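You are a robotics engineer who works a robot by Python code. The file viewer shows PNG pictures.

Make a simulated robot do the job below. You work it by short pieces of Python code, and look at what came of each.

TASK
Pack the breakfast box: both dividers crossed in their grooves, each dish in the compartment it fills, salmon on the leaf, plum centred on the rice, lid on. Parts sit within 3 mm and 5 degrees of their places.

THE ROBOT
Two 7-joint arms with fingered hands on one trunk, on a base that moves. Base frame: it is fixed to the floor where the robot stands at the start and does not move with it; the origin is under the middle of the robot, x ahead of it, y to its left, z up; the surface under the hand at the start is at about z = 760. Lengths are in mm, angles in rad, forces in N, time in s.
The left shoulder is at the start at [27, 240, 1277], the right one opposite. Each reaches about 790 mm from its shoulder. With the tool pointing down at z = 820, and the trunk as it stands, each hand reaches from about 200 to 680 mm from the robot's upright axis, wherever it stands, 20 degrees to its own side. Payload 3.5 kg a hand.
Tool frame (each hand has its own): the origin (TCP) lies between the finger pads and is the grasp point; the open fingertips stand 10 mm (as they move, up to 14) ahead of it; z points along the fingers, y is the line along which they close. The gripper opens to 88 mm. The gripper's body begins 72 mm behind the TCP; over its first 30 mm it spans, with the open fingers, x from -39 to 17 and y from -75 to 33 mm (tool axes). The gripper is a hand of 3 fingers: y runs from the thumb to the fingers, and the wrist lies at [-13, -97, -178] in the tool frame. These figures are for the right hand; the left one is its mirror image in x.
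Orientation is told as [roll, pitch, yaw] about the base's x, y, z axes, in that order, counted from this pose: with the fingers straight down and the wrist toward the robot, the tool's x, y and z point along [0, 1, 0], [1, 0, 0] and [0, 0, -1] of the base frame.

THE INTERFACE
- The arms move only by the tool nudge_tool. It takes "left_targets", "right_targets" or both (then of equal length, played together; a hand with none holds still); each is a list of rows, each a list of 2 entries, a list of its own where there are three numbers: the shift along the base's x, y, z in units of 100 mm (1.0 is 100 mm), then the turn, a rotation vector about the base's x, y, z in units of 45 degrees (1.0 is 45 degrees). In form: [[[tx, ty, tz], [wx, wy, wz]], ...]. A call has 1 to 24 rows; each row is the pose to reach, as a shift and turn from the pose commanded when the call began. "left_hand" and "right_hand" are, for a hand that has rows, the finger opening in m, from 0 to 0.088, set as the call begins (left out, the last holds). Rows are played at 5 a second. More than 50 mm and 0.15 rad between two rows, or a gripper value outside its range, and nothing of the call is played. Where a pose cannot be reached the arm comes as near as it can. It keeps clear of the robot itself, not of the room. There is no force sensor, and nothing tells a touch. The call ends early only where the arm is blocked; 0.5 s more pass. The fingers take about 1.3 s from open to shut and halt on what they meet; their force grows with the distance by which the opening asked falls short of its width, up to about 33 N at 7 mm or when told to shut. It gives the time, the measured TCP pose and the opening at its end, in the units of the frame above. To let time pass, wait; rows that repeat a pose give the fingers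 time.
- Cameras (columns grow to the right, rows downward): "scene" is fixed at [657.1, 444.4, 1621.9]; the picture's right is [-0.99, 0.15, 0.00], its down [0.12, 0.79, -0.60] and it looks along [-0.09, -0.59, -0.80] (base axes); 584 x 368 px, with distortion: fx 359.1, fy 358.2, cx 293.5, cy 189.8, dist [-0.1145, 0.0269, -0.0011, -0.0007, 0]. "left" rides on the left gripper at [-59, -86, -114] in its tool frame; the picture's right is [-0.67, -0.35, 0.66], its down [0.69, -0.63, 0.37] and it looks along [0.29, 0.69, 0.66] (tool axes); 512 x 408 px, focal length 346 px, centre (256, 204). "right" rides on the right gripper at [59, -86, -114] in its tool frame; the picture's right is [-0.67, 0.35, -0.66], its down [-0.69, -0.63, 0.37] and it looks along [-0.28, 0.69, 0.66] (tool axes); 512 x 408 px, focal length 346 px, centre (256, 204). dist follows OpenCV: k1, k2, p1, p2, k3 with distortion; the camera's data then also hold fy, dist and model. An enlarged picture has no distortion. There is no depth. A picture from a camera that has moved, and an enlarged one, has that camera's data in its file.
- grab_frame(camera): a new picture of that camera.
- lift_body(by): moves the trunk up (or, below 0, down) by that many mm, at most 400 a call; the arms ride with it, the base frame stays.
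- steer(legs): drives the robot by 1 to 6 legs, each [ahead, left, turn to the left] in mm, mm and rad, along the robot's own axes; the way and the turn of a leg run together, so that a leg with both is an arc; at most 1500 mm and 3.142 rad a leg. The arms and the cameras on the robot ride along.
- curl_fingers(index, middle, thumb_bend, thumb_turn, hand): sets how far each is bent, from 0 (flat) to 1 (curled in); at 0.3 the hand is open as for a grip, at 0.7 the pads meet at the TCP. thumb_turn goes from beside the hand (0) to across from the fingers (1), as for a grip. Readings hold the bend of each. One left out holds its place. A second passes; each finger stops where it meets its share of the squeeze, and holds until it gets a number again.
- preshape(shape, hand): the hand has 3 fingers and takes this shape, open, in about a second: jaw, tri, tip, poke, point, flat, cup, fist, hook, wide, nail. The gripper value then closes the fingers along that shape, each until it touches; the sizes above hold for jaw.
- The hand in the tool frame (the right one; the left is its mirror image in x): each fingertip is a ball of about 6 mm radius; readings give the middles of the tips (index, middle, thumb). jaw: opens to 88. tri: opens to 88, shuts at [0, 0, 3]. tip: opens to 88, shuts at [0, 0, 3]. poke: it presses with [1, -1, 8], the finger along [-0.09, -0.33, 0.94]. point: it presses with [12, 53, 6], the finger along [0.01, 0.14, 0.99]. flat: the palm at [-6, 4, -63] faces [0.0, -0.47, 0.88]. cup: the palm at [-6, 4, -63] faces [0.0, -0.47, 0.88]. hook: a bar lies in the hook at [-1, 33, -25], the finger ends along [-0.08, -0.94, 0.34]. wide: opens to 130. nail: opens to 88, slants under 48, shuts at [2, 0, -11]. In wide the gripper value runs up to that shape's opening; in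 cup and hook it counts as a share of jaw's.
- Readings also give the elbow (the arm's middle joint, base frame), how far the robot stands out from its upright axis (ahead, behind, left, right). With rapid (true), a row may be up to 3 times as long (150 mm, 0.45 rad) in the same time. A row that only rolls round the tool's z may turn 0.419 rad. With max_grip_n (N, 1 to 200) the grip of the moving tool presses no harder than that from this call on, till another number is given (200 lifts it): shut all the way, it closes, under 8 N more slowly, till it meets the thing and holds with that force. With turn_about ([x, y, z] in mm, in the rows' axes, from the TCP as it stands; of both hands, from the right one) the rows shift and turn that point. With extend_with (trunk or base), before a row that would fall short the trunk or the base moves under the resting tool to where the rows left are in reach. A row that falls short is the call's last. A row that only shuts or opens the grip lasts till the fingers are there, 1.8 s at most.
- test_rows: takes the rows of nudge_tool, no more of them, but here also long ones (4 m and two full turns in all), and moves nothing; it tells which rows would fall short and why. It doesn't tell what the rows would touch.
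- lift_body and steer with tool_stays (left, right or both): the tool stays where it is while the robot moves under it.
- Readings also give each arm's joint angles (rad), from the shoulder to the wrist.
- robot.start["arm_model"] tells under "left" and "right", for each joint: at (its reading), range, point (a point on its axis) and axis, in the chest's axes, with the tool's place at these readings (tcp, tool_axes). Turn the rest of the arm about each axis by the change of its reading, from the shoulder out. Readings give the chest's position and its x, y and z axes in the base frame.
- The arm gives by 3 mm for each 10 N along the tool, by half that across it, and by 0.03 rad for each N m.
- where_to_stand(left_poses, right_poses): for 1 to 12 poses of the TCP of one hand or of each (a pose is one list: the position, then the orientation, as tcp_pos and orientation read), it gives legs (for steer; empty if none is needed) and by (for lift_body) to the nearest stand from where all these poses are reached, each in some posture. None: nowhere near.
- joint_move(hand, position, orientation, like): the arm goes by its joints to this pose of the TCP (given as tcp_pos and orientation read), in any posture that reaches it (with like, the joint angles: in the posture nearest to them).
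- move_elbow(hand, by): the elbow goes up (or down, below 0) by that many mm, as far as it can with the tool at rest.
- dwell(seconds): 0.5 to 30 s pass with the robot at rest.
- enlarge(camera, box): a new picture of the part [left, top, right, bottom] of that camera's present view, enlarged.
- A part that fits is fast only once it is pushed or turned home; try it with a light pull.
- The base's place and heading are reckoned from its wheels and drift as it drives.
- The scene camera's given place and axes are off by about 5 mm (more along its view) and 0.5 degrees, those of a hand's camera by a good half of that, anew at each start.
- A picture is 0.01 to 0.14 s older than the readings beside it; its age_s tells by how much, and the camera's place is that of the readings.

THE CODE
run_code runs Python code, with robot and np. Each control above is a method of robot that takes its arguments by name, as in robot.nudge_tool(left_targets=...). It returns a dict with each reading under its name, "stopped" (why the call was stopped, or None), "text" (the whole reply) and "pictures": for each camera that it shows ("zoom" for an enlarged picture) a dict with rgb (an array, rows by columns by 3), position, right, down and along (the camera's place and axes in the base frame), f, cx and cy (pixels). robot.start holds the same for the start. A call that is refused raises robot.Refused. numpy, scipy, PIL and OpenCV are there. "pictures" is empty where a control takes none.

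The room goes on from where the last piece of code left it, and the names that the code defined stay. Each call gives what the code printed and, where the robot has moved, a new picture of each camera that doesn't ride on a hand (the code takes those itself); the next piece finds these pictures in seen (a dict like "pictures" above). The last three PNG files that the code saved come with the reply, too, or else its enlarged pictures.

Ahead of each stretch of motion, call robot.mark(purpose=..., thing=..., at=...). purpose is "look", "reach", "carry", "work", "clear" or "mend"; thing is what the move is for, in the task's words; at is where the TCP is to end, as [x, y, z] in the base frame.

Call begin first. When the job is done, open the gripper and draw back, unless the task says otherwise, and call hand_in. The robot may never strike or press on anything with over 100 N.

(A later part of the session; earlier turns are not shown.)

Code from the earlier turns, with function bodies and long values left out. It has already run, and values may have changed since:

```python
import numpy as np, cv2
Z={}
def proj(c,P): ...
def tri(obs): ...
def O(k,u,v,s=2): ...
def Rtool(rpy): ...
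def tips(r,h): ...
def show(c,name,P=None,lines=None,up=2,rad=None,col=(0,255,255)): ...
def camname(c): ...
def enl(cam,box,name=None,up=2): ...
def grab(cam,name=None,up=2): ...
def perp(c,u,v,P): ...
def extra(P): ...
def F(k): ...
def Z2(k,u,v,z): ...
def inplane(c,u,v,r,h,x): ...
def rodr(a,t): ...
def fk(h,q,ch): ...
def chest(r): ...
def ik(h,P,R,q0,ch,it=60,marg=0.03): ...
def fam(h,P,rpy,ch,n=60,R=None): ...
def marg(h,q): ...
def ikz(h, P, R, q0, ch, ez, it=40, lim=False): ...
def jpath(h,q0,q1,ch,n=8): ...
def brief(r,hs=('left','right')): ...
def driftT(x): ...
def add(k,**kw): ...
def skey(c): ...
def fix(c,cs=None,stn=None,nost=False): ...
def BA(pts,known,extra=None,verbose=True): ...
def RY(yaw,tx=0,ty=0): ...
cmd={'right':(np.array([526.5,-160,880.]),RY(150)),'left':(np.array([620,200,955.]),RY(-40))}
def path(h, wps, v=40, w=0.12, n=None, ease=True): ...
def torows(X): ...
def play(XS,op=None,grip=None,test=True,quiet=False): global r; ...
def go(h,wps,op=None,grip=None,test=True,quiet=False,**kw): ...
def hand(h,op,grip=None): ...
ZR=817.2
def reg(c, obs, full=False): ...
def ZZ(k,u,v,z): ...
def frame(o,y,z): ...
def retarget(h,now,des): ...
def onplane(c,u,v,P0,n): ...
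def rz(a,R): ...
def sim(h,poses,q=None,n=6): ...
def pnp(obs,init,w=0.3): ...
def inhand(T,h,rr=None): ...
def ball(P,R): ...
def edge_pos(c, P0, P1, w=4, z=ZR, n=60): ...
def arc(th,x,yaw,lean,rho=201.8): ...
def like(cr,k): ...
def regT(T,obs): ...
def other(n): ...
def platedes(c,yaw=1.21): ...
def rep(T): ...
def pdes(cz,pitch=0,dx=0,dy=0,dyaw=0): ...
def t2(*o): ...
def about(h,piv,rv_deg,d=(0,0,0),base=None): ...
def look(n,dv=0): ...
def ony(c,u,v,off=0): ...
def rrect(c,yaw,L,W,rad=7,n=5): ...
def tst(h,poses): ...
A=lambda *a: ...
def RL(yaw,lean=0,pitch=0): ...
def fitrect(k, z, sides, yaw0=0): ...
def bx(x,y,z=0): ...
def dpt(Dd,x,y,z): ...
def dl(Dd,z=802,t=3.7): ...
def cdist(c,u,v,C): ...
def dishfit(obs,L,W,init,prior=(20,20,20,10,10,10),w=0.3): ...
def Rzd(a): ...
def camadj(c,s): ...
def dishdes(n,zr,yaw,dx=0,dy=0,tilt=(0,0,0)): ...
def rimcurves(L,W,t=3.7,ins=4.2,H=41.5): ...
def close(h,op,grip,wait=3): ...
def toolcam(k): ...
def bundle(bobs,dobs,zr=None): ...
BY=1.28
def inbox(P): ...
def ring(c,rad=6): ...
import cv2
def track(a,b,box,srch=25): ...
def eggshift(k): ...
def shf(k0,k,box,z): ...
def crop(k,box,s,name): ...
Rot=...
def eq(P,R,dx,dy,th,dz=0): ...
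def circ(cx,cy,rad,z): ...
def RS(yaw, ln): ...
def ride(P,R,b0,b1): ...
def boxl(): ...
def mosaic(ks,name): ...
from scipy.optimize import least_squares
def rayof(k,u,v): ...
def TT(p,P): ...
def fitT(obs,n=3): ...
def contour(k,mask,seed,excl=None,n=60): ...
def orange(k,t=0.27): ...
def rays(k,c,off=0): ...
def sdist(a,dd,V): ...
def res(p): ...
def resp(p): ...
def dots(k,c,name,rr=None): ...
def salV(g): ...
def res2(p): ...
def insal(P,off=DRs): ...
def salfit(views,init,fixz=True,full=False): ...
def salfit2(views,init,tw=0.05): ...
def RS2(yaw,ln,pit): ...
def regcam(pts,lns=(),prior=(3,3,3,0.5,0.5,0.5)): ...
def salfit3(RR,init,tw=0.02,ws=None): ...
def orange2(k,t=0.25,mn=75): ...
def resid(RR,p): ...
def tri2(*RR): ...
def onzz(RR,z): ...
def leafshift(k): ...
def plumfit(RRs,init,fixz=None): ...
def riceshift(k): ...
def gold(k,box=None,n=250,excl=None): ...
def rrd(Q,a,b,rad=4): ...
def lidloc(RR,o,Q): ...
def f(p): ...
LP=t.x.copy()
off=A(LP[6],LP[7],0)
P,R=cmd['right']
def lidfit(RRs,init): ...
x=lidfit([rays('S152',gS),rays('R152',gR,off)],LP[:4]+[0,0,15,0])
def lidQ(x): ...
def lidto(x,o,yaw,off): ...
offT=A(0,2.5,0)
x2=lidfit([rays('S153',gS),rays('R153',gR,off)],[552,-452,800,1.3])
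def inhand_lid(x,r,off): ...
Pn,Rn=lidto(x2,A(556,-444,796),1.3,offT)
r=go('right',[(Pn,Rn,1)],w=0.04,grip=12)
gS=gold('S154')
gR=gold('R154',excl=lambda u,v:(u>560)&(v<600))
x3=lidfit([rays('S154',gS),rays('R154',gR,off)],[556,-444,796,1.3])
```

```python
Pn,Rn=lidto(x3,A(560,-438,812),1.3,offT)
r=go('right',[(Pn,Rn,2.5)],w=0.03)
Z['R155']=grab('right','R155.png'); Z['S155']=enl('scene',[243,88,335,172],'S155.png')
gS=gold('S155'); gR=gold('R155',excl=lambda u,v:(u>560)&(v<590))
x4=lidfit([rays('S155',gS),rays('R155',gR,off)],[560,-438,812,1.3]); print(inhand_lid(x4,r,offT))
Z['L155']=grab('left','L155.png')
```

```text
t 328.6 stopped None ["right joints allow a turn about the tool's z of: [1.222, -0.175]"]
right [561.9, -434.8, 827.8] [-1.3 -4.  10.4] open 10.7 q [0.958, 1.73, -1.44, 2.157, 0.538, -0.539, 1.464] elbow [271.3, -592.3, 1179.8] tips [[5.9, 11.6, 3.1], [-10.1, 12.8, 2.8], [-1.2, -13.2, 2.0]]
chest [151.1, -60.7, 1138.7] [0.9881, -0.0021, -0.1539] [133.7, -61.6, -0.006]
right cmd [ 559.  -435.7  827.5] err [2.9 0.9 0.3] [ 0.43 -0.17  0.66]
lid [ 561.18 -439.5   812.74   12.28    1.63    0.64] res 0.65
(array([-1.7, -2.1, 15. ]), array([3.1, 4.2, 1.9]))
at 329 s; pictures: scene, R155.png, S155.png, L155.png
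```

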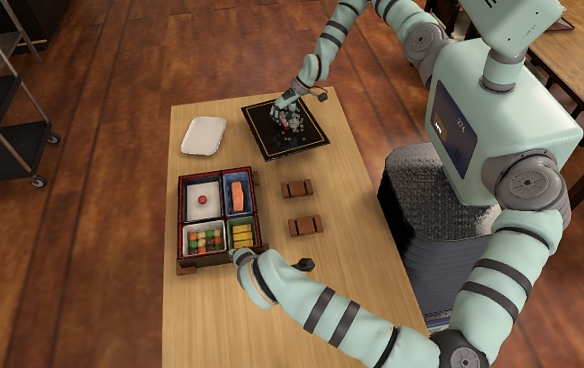

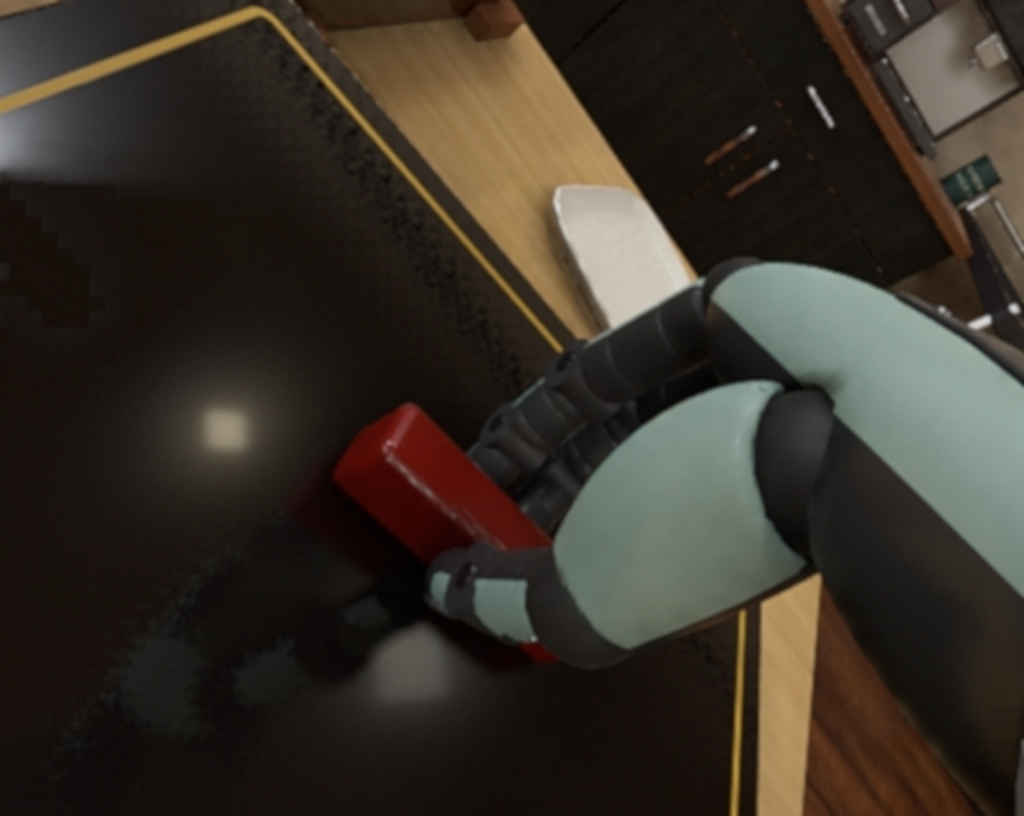

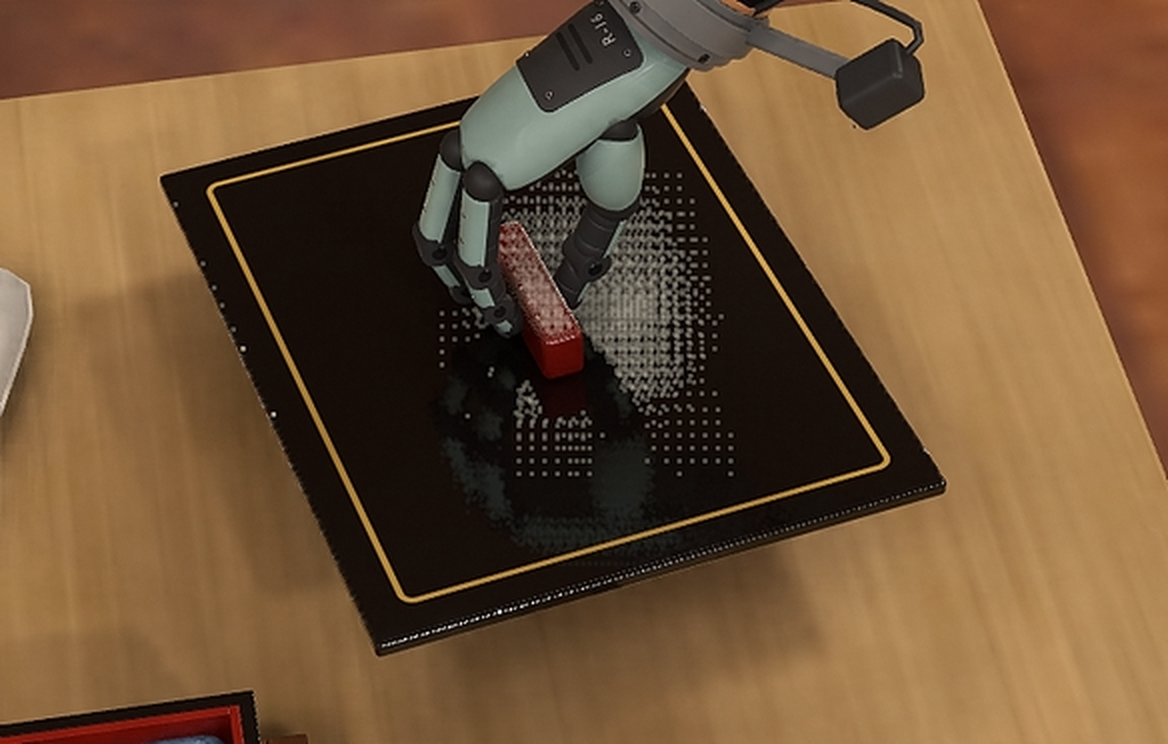

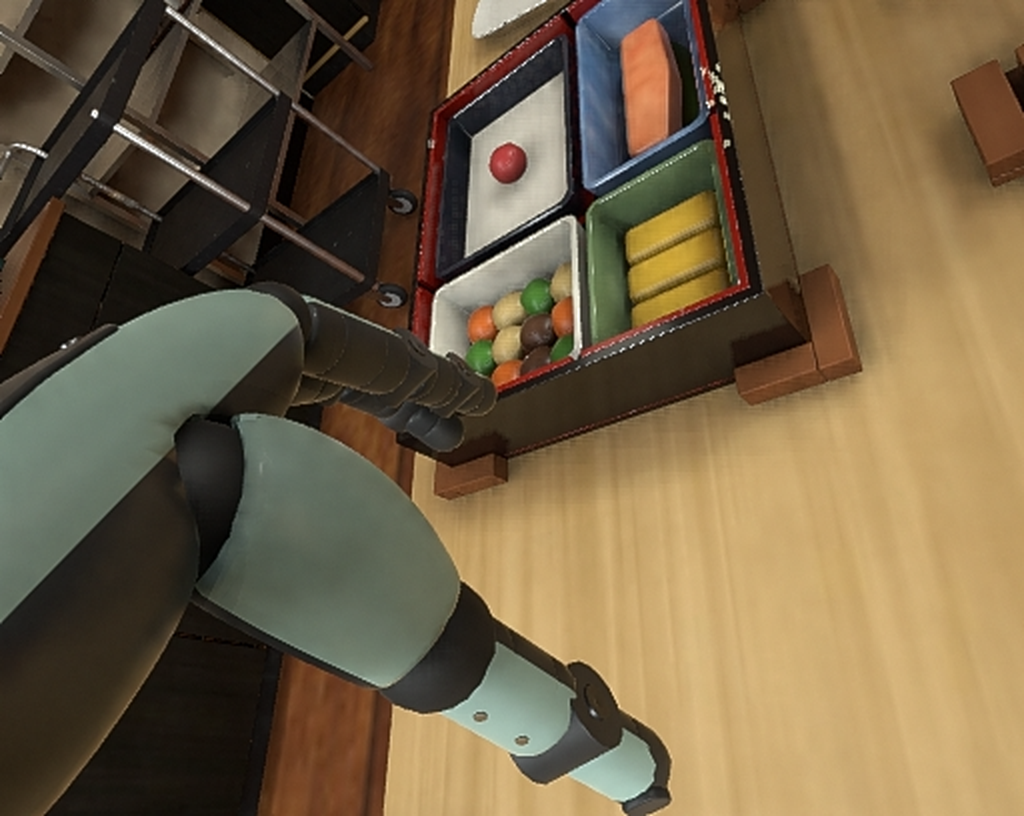

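```python
w1=lidto(x4,A(572,-424,850),9,offT); w2=lidto(x4,A(680,-275,862),3,offT); w3=lidto(x4,bx(-6,-9,856),1.3,offT); w4=lidto(x4,bx(0,0,843),1.3,offT)
robot.mark(purpose='carry',thing='lid',at=[float(v) for v in w4[0]-A(0,0,21)])
r=go('right',[(*w1,12),(*w2,24),(*w3,22),(*w4,6)],w=0.03)
Z['R156']=grab('right','R156.png'); Z['S156']=enl('scene',[168,150,278,275],'S156.png'); Z['L156']=grab('left','L156.png')
print(r['time'])
```

```text
t 334.1 stopped None ["right joints allow a turn about the tool's z of: [1.047, -1.571]"]
right [784.5, -123.9, 858.5] [-3.2 -4.5 -0.5] open 10.5 q [1.485, 0.567, -1.4, 1.3, 1.107, -1.306, 1.651] elbow [501.7, -350.3, 1092.7] tips [[4.5, 11.2, 2.8], [-9.3, 12.2, 3.6], [-0.4, -12.8, 2.6]]
chest [153.4, -60.0, 1136.0] [0.9874, -0.0023, -0.1582] [133.7, -61.6, -0.006]
right cmd [ 782.1 -125.5  857.7] err [2.4 1.6 0.8] [ 0.28 -0.46  0.63]
334.1
at 334 s; pictures: scene, R156.png, S156.png, L156.png
```

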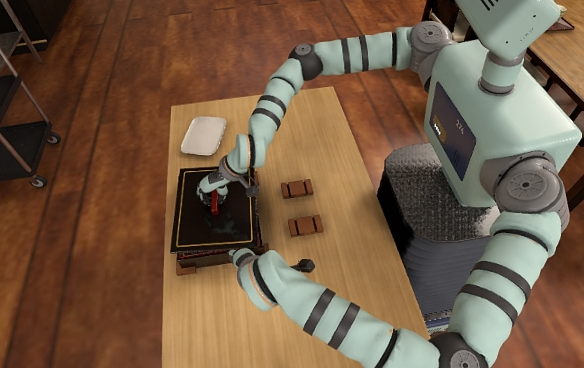

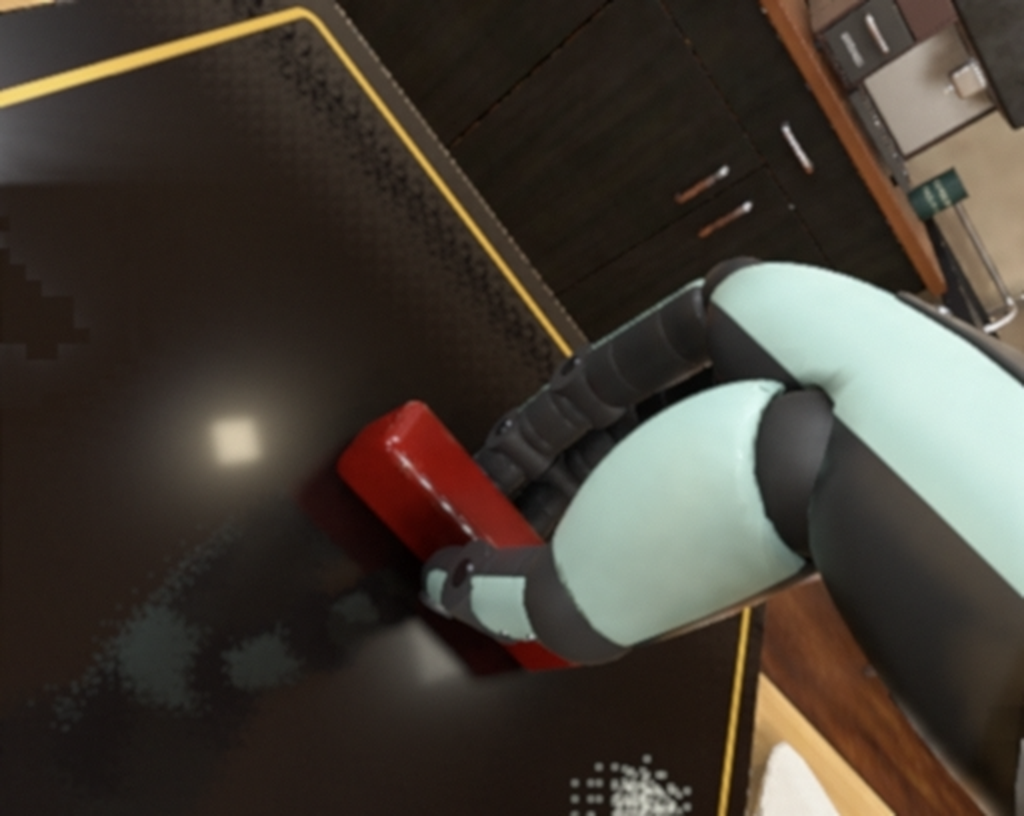

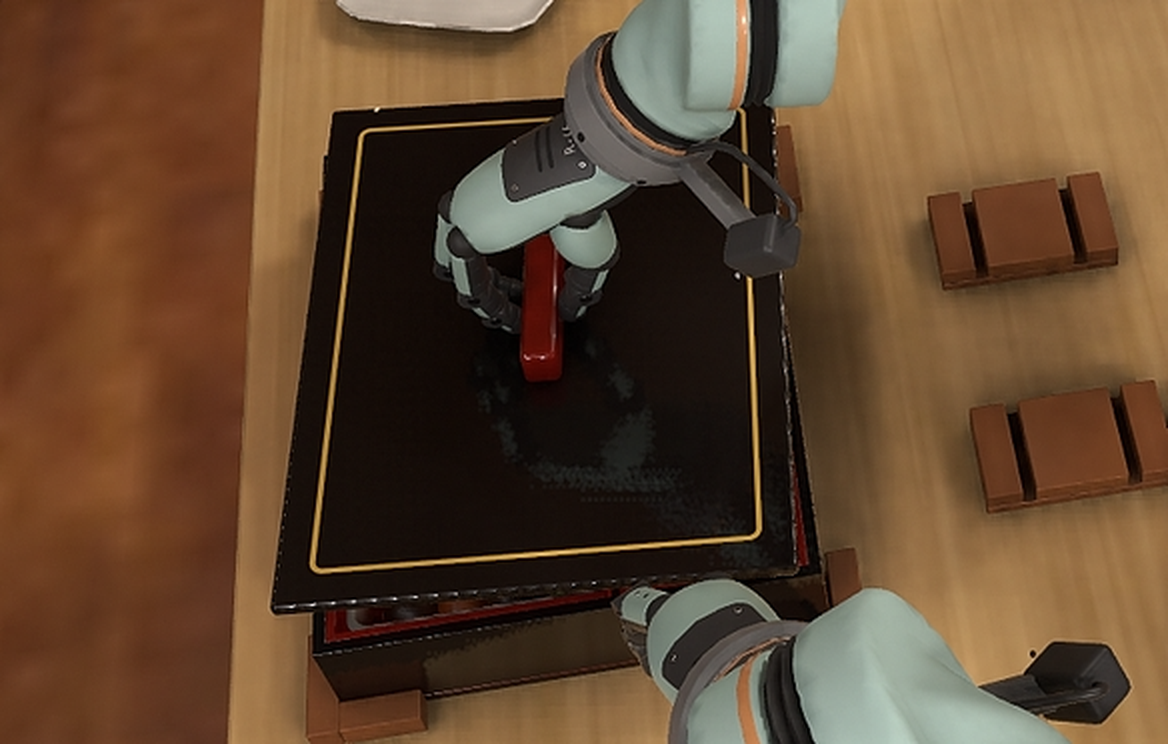

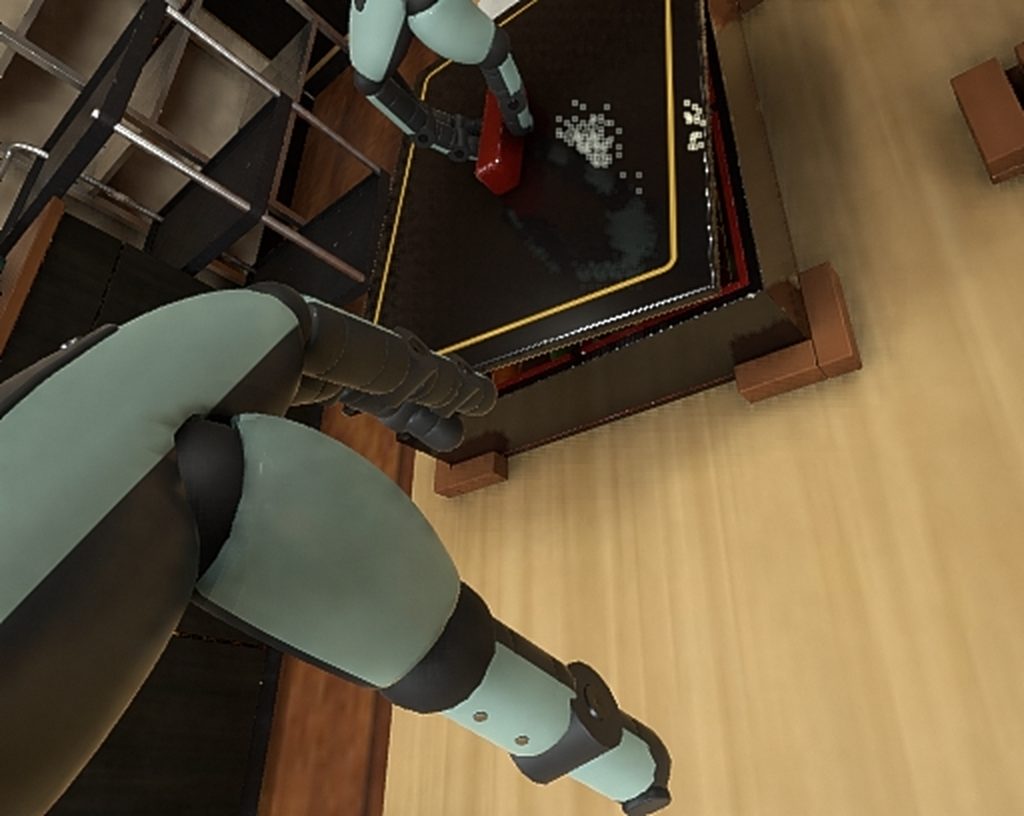

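```python
crop('L155',(660,100,800,320),4,'c1.png'); crop('L155',(390,80,530,310),4,'c2.png'); crop('L155',(520,0,740,110),4,'c3.png')
```

```text
at 334 s; pictures: c1.png, c2.png, c3.png
```

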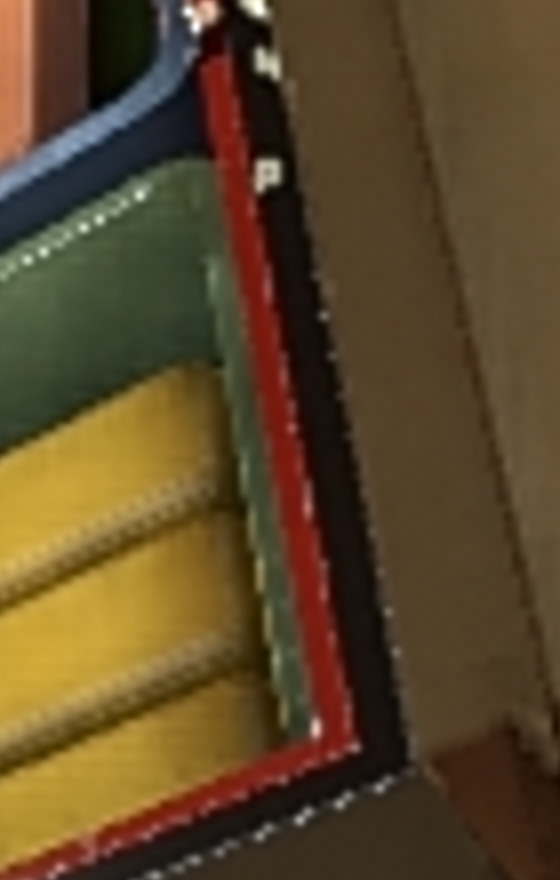

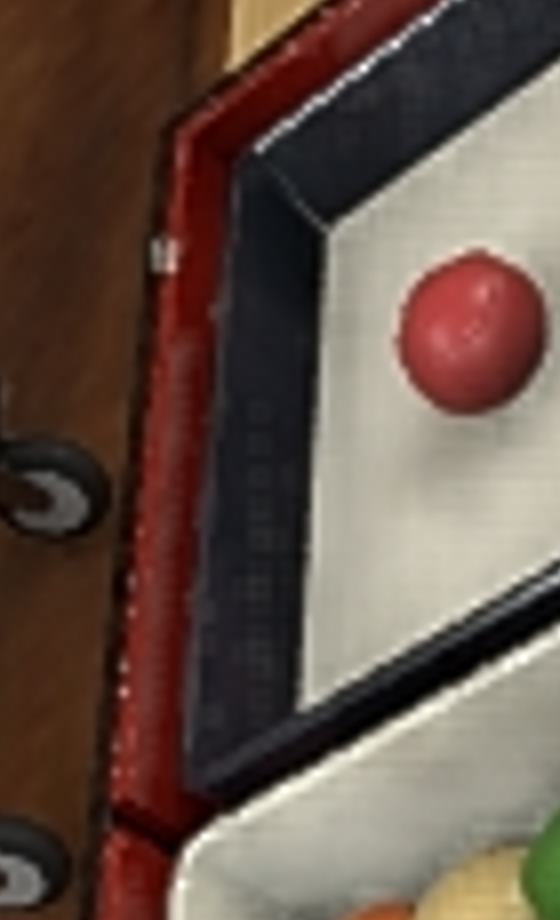

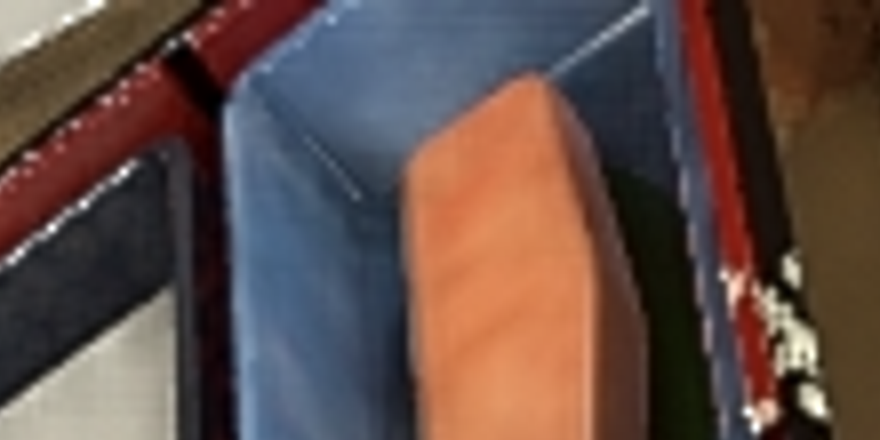

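```python
c1=lambda u,v:(660+u/4,100+v/4); c2=lambda u,v:(390+u/4,80+v/4); c3=lambda u,v:(520+u/4,v/4)
mL2=regcam([('L155',*c1(412,769),(-106.8,136.6,ZR)),('L155',*c1(360,745),(-101.6,131.6,ZR)),('L155',*c1(316,735),(-98.35,128.35,ZR)),('L155',*c1(200,45),(-98.35,28.3,ZR)),
  ('L155',*c2(183,141),(98.35,-128.35,ZR)),('L155',*c2(122,815),(98.35,28.3,ZR)),('L155',*c3(178,60),(-18.1,-128.35,ZR)),('L155',*c2(473,332),(42.1,-51.2,800.4))],prior=(5,5,2,0.2,0.2,0.5))
Z['L156a']=enl('left',[175,0,390,190],'L156a.png')
def lidnow(tag,init,useR=True):
    Z['S'+tag]=enl('scene',[168,150,278,275],'S'+tag+'.png'); Z['L'+tag]=enl('left',[175,0,400,200],'L'+tag+'.png')
    gS=gold('S'+tag,n=400); gL=gold('L'+tag,n=400)
    RRs=[rays('S'+tag,gS),mL2(*rays('L'+tag,gL))]
    x=lidfit(RRs,init); Q=lidQ(x)
    RRs=[(a[k],dd[k]) for a,dd in RRs for k in [np.abs(rrd(lidloc((a,dd),x[:3],Q),LP[4],LP[5]))<2.5]]
    x=lidfit(RRs,x); print('  in box',inbox(x[:3]).round(2),'yaw',round(x[3]-BY,2),'tilt',x[4:].round(2),'n',[len(a) for a,_ in RRs])
    return x,RRs
x5,RRs=lidnow('157',np.r_[bx(0,0,843),-2]); print(inhand_lid(x5,r,offT))
_=lidfit(RRs[:1],x5); _=lidfit(RRs[1:],x5)
```

```text
regcam [-0.08 -3.41 -1.17  0.05  0.07  0.02] max res 0.87
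lid [ 783.27 -139.17  827.49   -1.95   -3.8   -16.58] res 3.74
lid [ 782.64 -139.48  826.67   -2.08   -3.89  -17.  ] res 0.91
  in box [ -1.6  -9.4 826.7] yaw -3.36 tilt [ -3.89 -17.  ] n [192, 131]
(array([-11.3,  -4.2,  32.3]), array([ -0.4, -12.5,  -1.8]))
lid [ 783.8  -130.81  840.63   -2.72    0.78   -2.28] res 0.47
lid [ 776.69 -134.77  830.99   -3.92   -2.26  -14.39] res 0.33
at 334 s; pictures: L156a.png, S157.png, L157.png
```

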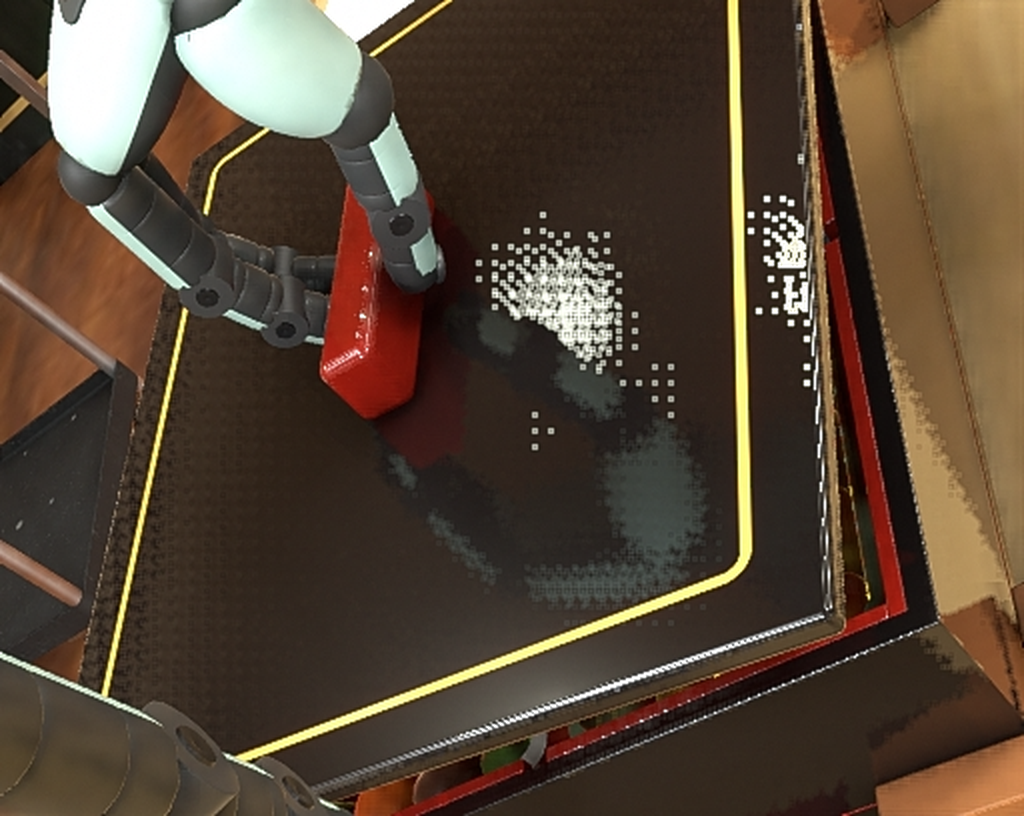

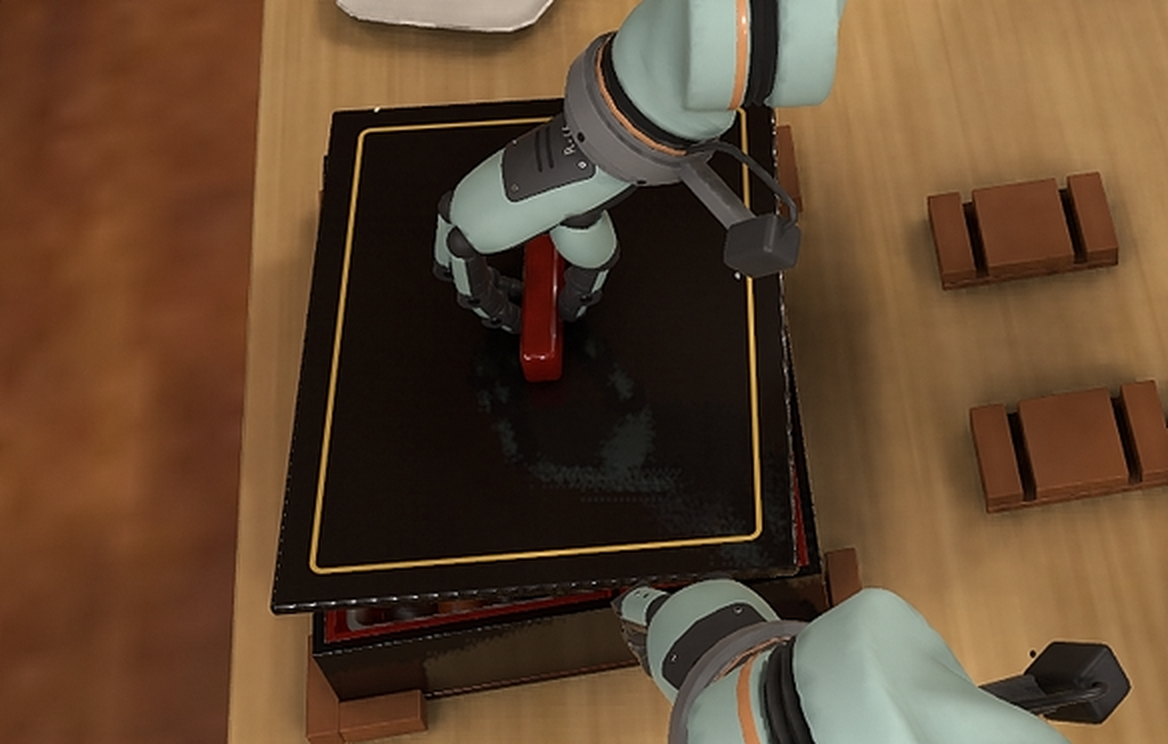

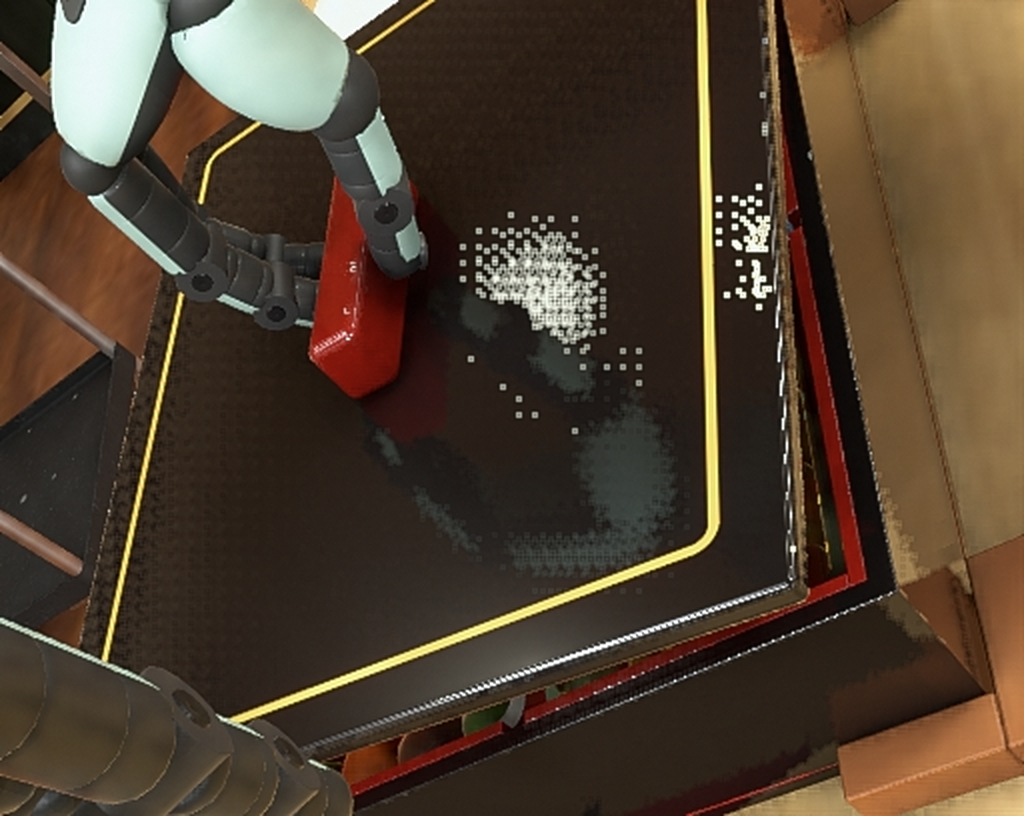

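```python
def gold2(k,n=500):
    a=Z[k]['rgb'].astype(float); R_,G_,B_=a[...,0],a[...,1],a[...,2]
    lum=a.mean(2); bg=cv2.medianBlur(lum.astype(np.uint8),21).astype(float)
    m=(R_>130)&(G_>0.68*R_)&(B_<0.68*G_)&(lum>bg+55)&(bg<85)
    ys,xs=np.nonzero(m); P=np.c_[xs*2+0.5,ys*2+0.5]
    return P[np.random.default_rng(0).choice(len(P),min(n,len(P)),replace=False)]
def lidnow(tag,init,take=True,mapL=None):
    if take:
        Z['S'+tag]=enl('scene',[168,150,278,275],'S'+tag+'.png'); Z['L'+tag]=enl('left',[175,0,400,200],'L'+tag+'.png')
    RR0=[rays('S'+tag,gold2('S'+tag)),(mapL or mL2)(*rays('L'+tag,gold2('L'+tag)))]
    x=np.r_[init,0,0][:6]
    for th in [12,4,2.2]:
        Q=lidQ(x); RRs=[(a[k],dd[k]) for a,dd in RR0 for k in [np.abs(rrd(lidloc((a,dd),x[:3],Q),LP[4],LP[5]))<th]]
        x=lidfit(RRs,x)
    print('  in box',inbox(x[:3]).round(2),'yaw',round(x[3]-BY,2),'tilt',x[4:].round(2),'n',[len(a) for a,_ in RRs])
    return x,RRs
x5,RRs=lidnow('157',[783.8,-130.8,841,-2.7,0.5,-1],take=False); print(inhand_lid(x5,r,offT))
_=lidfit(RRs[:1],x5); _=lidfit(RRs[1:],x5)
gR=gold2('R156'); _=lidfit([rays('R156',gR,A(0.5,4.6,0)),RRs[0]],x5)
```

```text
lid [ 783.56 -129.46  842.45   -2.87    1.11   -2.17] res 0.59
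lid [ 783.56 -129.46  842.45   -2.87    1.11   -2.17] res 0.59
lid [ 783.56 -129.46  842.45   -2.87    1.11   -2.17] res 0.59
  in box [ -0.4   0.7 842.4] yaw -4.15 tilt [ 1.11 -2.17] n [499, 471]
(array([-2.2, -2.2, 16.1]), array([ 4.2,  2.5, -2.3]))
lid [ 783.43 -128.52  843.81   -2.86    1.17   -2.01] res 0.58
lid [ 783.18 -129.33  842.67   -3.01    1.14   -2.12] res 0.58
lid [ 783.74 -129.08  842.09   -2.77    1.41   -1.4 ] res 0.66
at 334 s; pictures: none, as the robot has not moved
```

```python
Pn,Rn=lidto(x5,bx(0,0,835),BY,offT)
r=go('right',[(Pn,Rn,1.2)],w=0.012)
x6,RRs=lidnow('158',np.r_[bx(0,0,835),BY]); print(inhand_lid(x6,r,offT))
```

```text
t 335.9 stopped None ["right joints allow a turn about the tool's z of: [1.047, -1.396]"]
right [783.2, -125.1, 849.8] [-4.4 -2.2  3.7] open 10.5 q [1.48, 0.559, -1.398, 1.257, 1.143, -1.25, 1.511] elbow [503.1, -349.7, 1092.5] tips [[4.5, 11.2, 2.8], [-9.3, 12.2, 3.6], [-0.4, -12.8, 2.6]]
chest [153.4, -59.8, 1136.0] [0.9874, -0.0023, -0.1582] [133.7, -61.6, -0.006]
right cmd [ 783.  -125.9  850.3] err [ 0.2  0.8 -0.5] [ 0.19 -0.31  0.65]
lid [ 784.38 -130.29  834.77    1.18   -0.08    0.18] res 0.57
lid [ 784.38 -130.29  834.77    1.18   -0.08    0.18] res 0.57
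lid [ 784.38 -130.29  834.77    1.18   -0.08    0.18] res 0.57
  in box [  0.4  -0.2 834.8] yaw -0.1 tilt [-0.08  0.18] n [499, 468]
(array([-1.6,  0.4, 15.2]), array([ 4.3,  2.5, -2.5]))
at 336 s; pictures: scene, S158.png, L158.png
```

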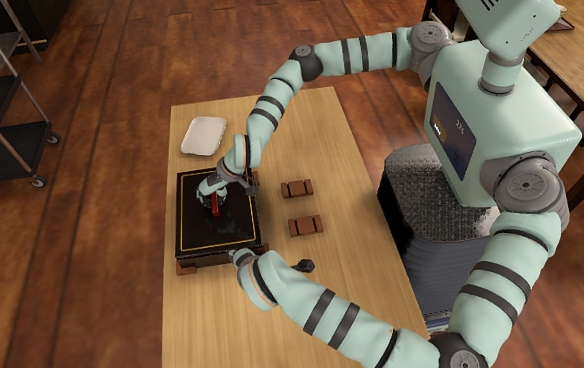

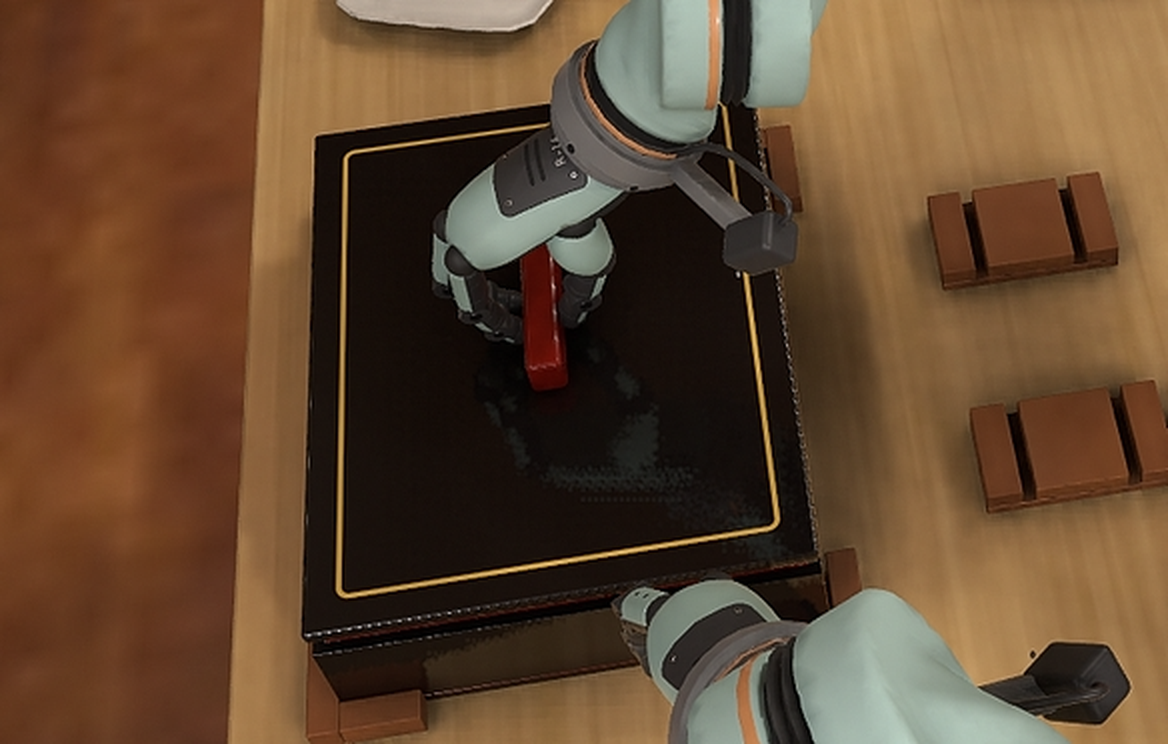

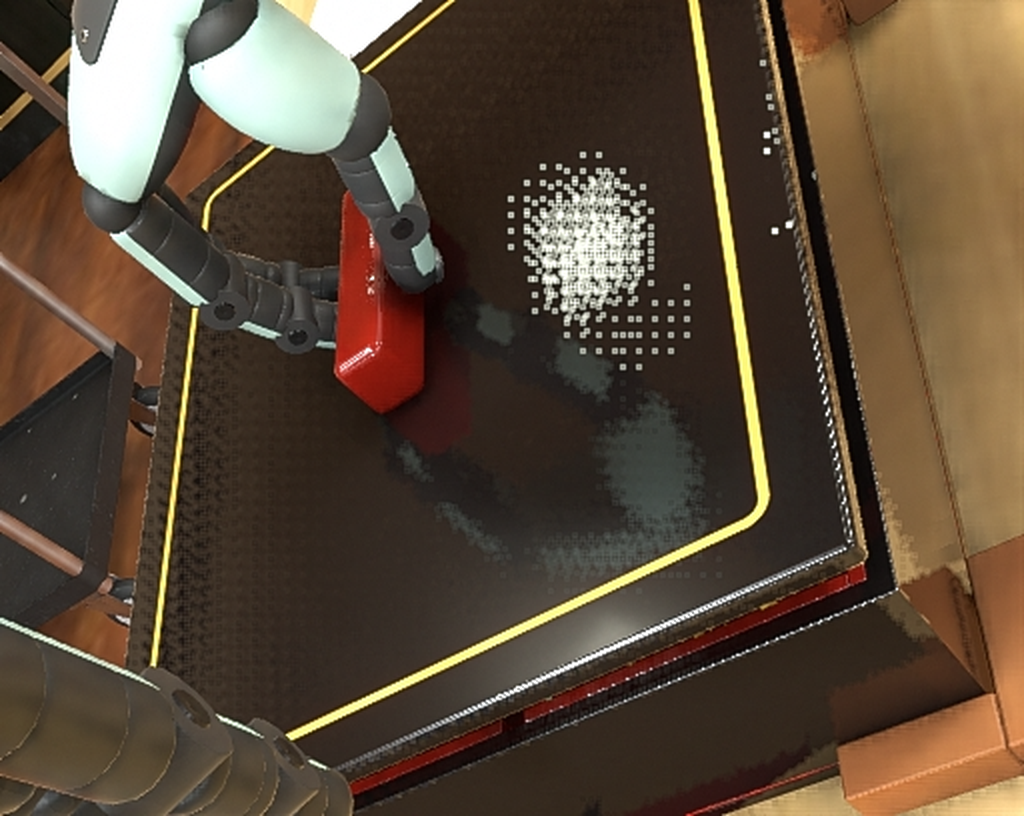

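```python
print(x6, offT, cmd['right'])
x7,RR7=lidnow('l7',np.r_[bx(0,0,834.8),BY])
print(x7)
Pn,Rn=lidto(x7,bx(0,0,823),BY,offT)
print(Pn, Rn)
```

```text
[ 784.38224851 -130.28790695  834.77061421    1.17778895   -0.07739902
    0.18202797] [0.  2.5 0. ] (array([ 782.9695313 , -125.87104614,  850.30669461]), array([[-0.05096781,  0.99799171,  0.03761424],
       [ 0.99549483,  0.05378334, -0.07808585],
       [-0.07995205,  0.03346491, -0.9962368 ]]))
lid [ 784.47 -130.51  834.43    1.18   -0.09    0.17] res 0.58
lid [ 784.47 -130.51  834.43    1.18   -0.09    0.17] res 0.58
lid [ 784.47 -130.51  834.43    1.18   -0.09    0.17] res 0.58
  in box [  0.5  -0.4 834.4] yaw -0.1 tilt [-0.09  0.17] n [500, 478]
[ 784.46854679 -130.50974357  834.43449601    1.18134191   -0.09075975
    0.16925428]
[ 782.45046189 -125.48910919  838.87106909] [[-0.05244802  0.99779438  0.04068886]
 [ 0.99553151  0.05544612 -0.0764378 ]
 [-0.07852525  0.03649803 -0.99624379]]
at 336 s; pictures: Sl7.png, Ll7.png
```

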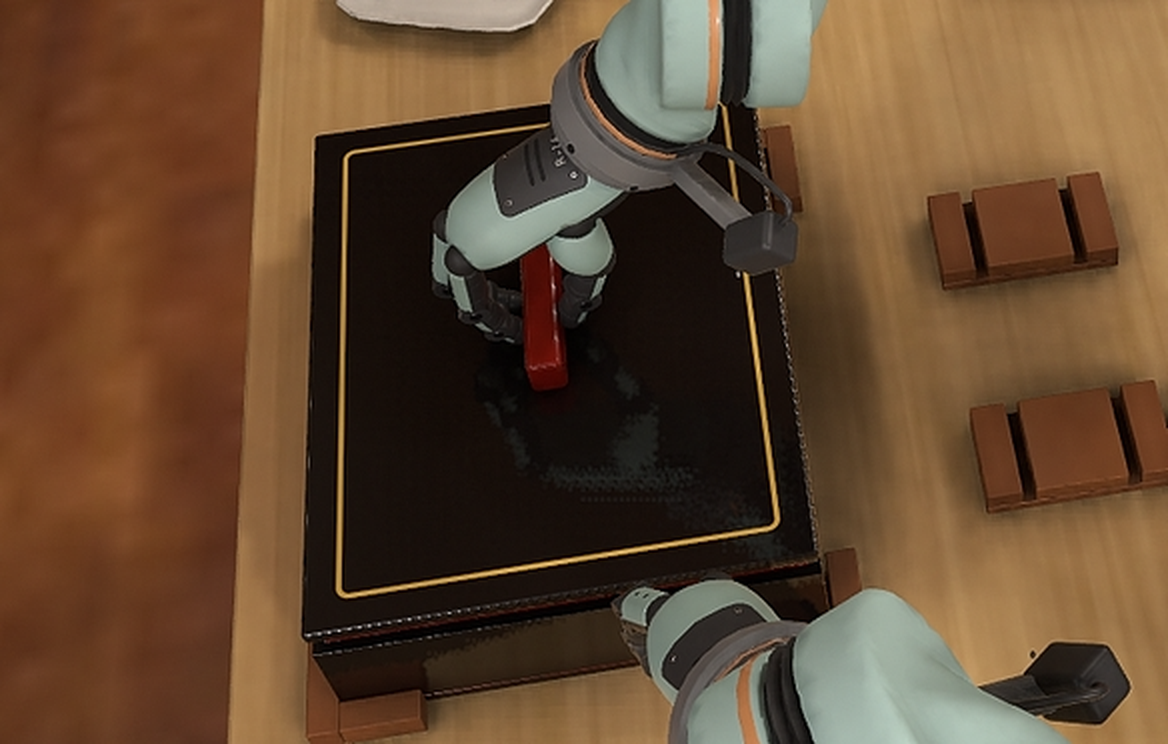

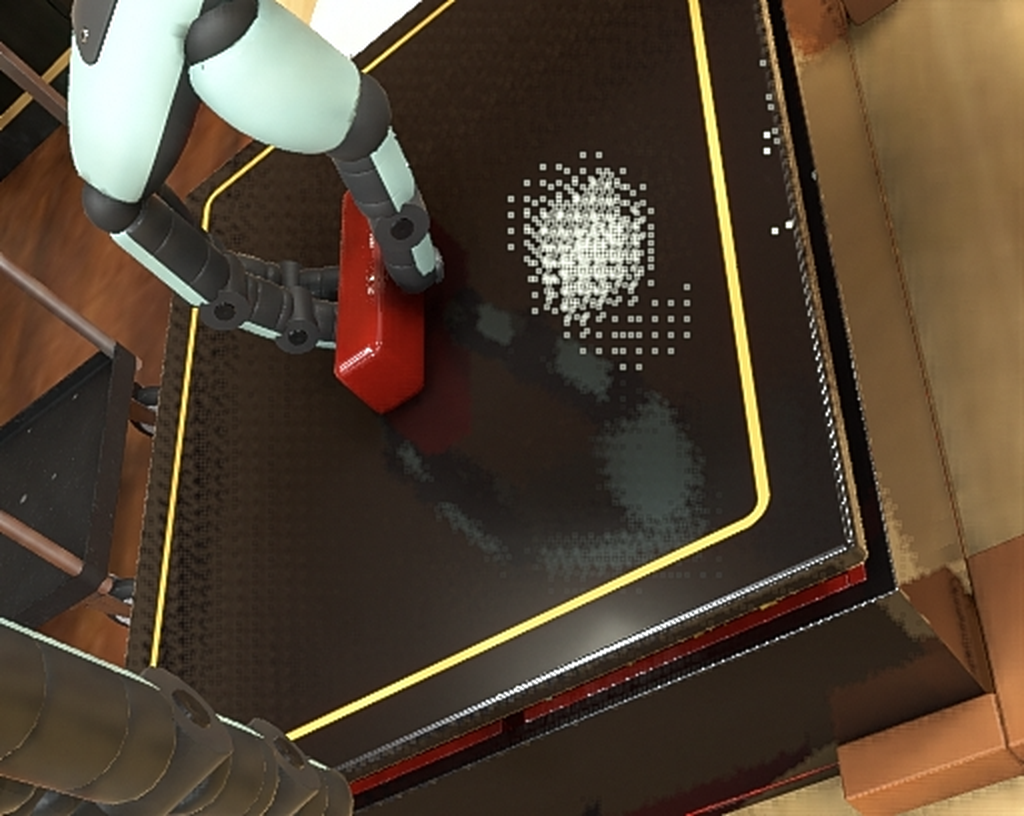

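```python
Pn,Rn=lidto(x7,bx(0,0,822.5),BY,offT)
robot.mark(purpose='carry',thing='lid',at=[float(v) for v in Pn])
r=go('right',[(Pn,Rn,1.5)],w=0.012)
brief(r)
x8,RR8=lidnow('l8',np.r_[bx(0,0,823),BY])
print(inhand_lid(x8,r,offT))
```

```text
t 337.7 stopped None ["right joints allow a turn about the tool's z of: [1.047, -1.396]"]
right [783.1, -124.4, 839.5] [-4.4 -2.2  3.7] open 10.6 q [1.463, 0.545, -1.401, 1.237, 1.119, -1.23, 1.51] elbow [503.1, -348.0, 1085.8] tips [[4.5, 11.2, 2.8], [-9.3, 12.2, 3.6], [-0.4, -12.8, 2.6]]
chest [152.8, -60.0, 1136.6] [0.9875, -0.0023, -0.1575] [133.7, -61.6, -0.006]
right cmd [ 782.5 -125.5  838.4] err [0.6 1.1 1.1] [ 0.1  -0.14  0.55]
t 337.7 stopped None ["right joints allow a turn about the tool's z of: [1.047, -1.396]"]
left [699.4, 127.6, 925.6] [ -0.2  -0.1 -60. ] open 87.9 q [1.166, 1.065, -0.888, 1.578, 1.972, -1.213, -0.063] elbow [423.2, 381.7, 1088.4] tips [[-4.8, 48.3, 2.4], [8.6, 49.9, 4.4], [0.0, -50.4, 1.2]]
right [783.1, -124.4, 839.5] [-4.4 -2.2  3.7] open 10.6 q [1.463, 0.545, -1.401, 1.237, 1.119, -1.23, 1.51] elbow [503.1, -348.0, 1085.8] tips [[4.5, 11.2, 2.8], [-9.3, 12.2, 3.6], [-0.4, -12.8, 2.6]]
chest [152.8, -60.0, 1136.6] [0.9875, -0.0023, -0.1575] [133.7, -61.6, -0.006]
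lid [ 783.8  -130.66  822.93    1.45   -0.4    -0.28] res 0.57
lid [ 783.8  -130.66  822.93    1.45   -0.4    -0.28] res 0.57
lid [ 783.79 -130.66  822.93    1.45   -0.41   -0.29] res 0.57
  in box [ -0.2  -0.6 822.9] yaw 0.17 tilt [-0.41 -0.29] n [500, 484]
(array([-2.5, -0.2, 16.8]), array([ 3.9,  2.1, -2.2]))
at 338 s; pictures: scene, Sl8.png, Ll8.png
```

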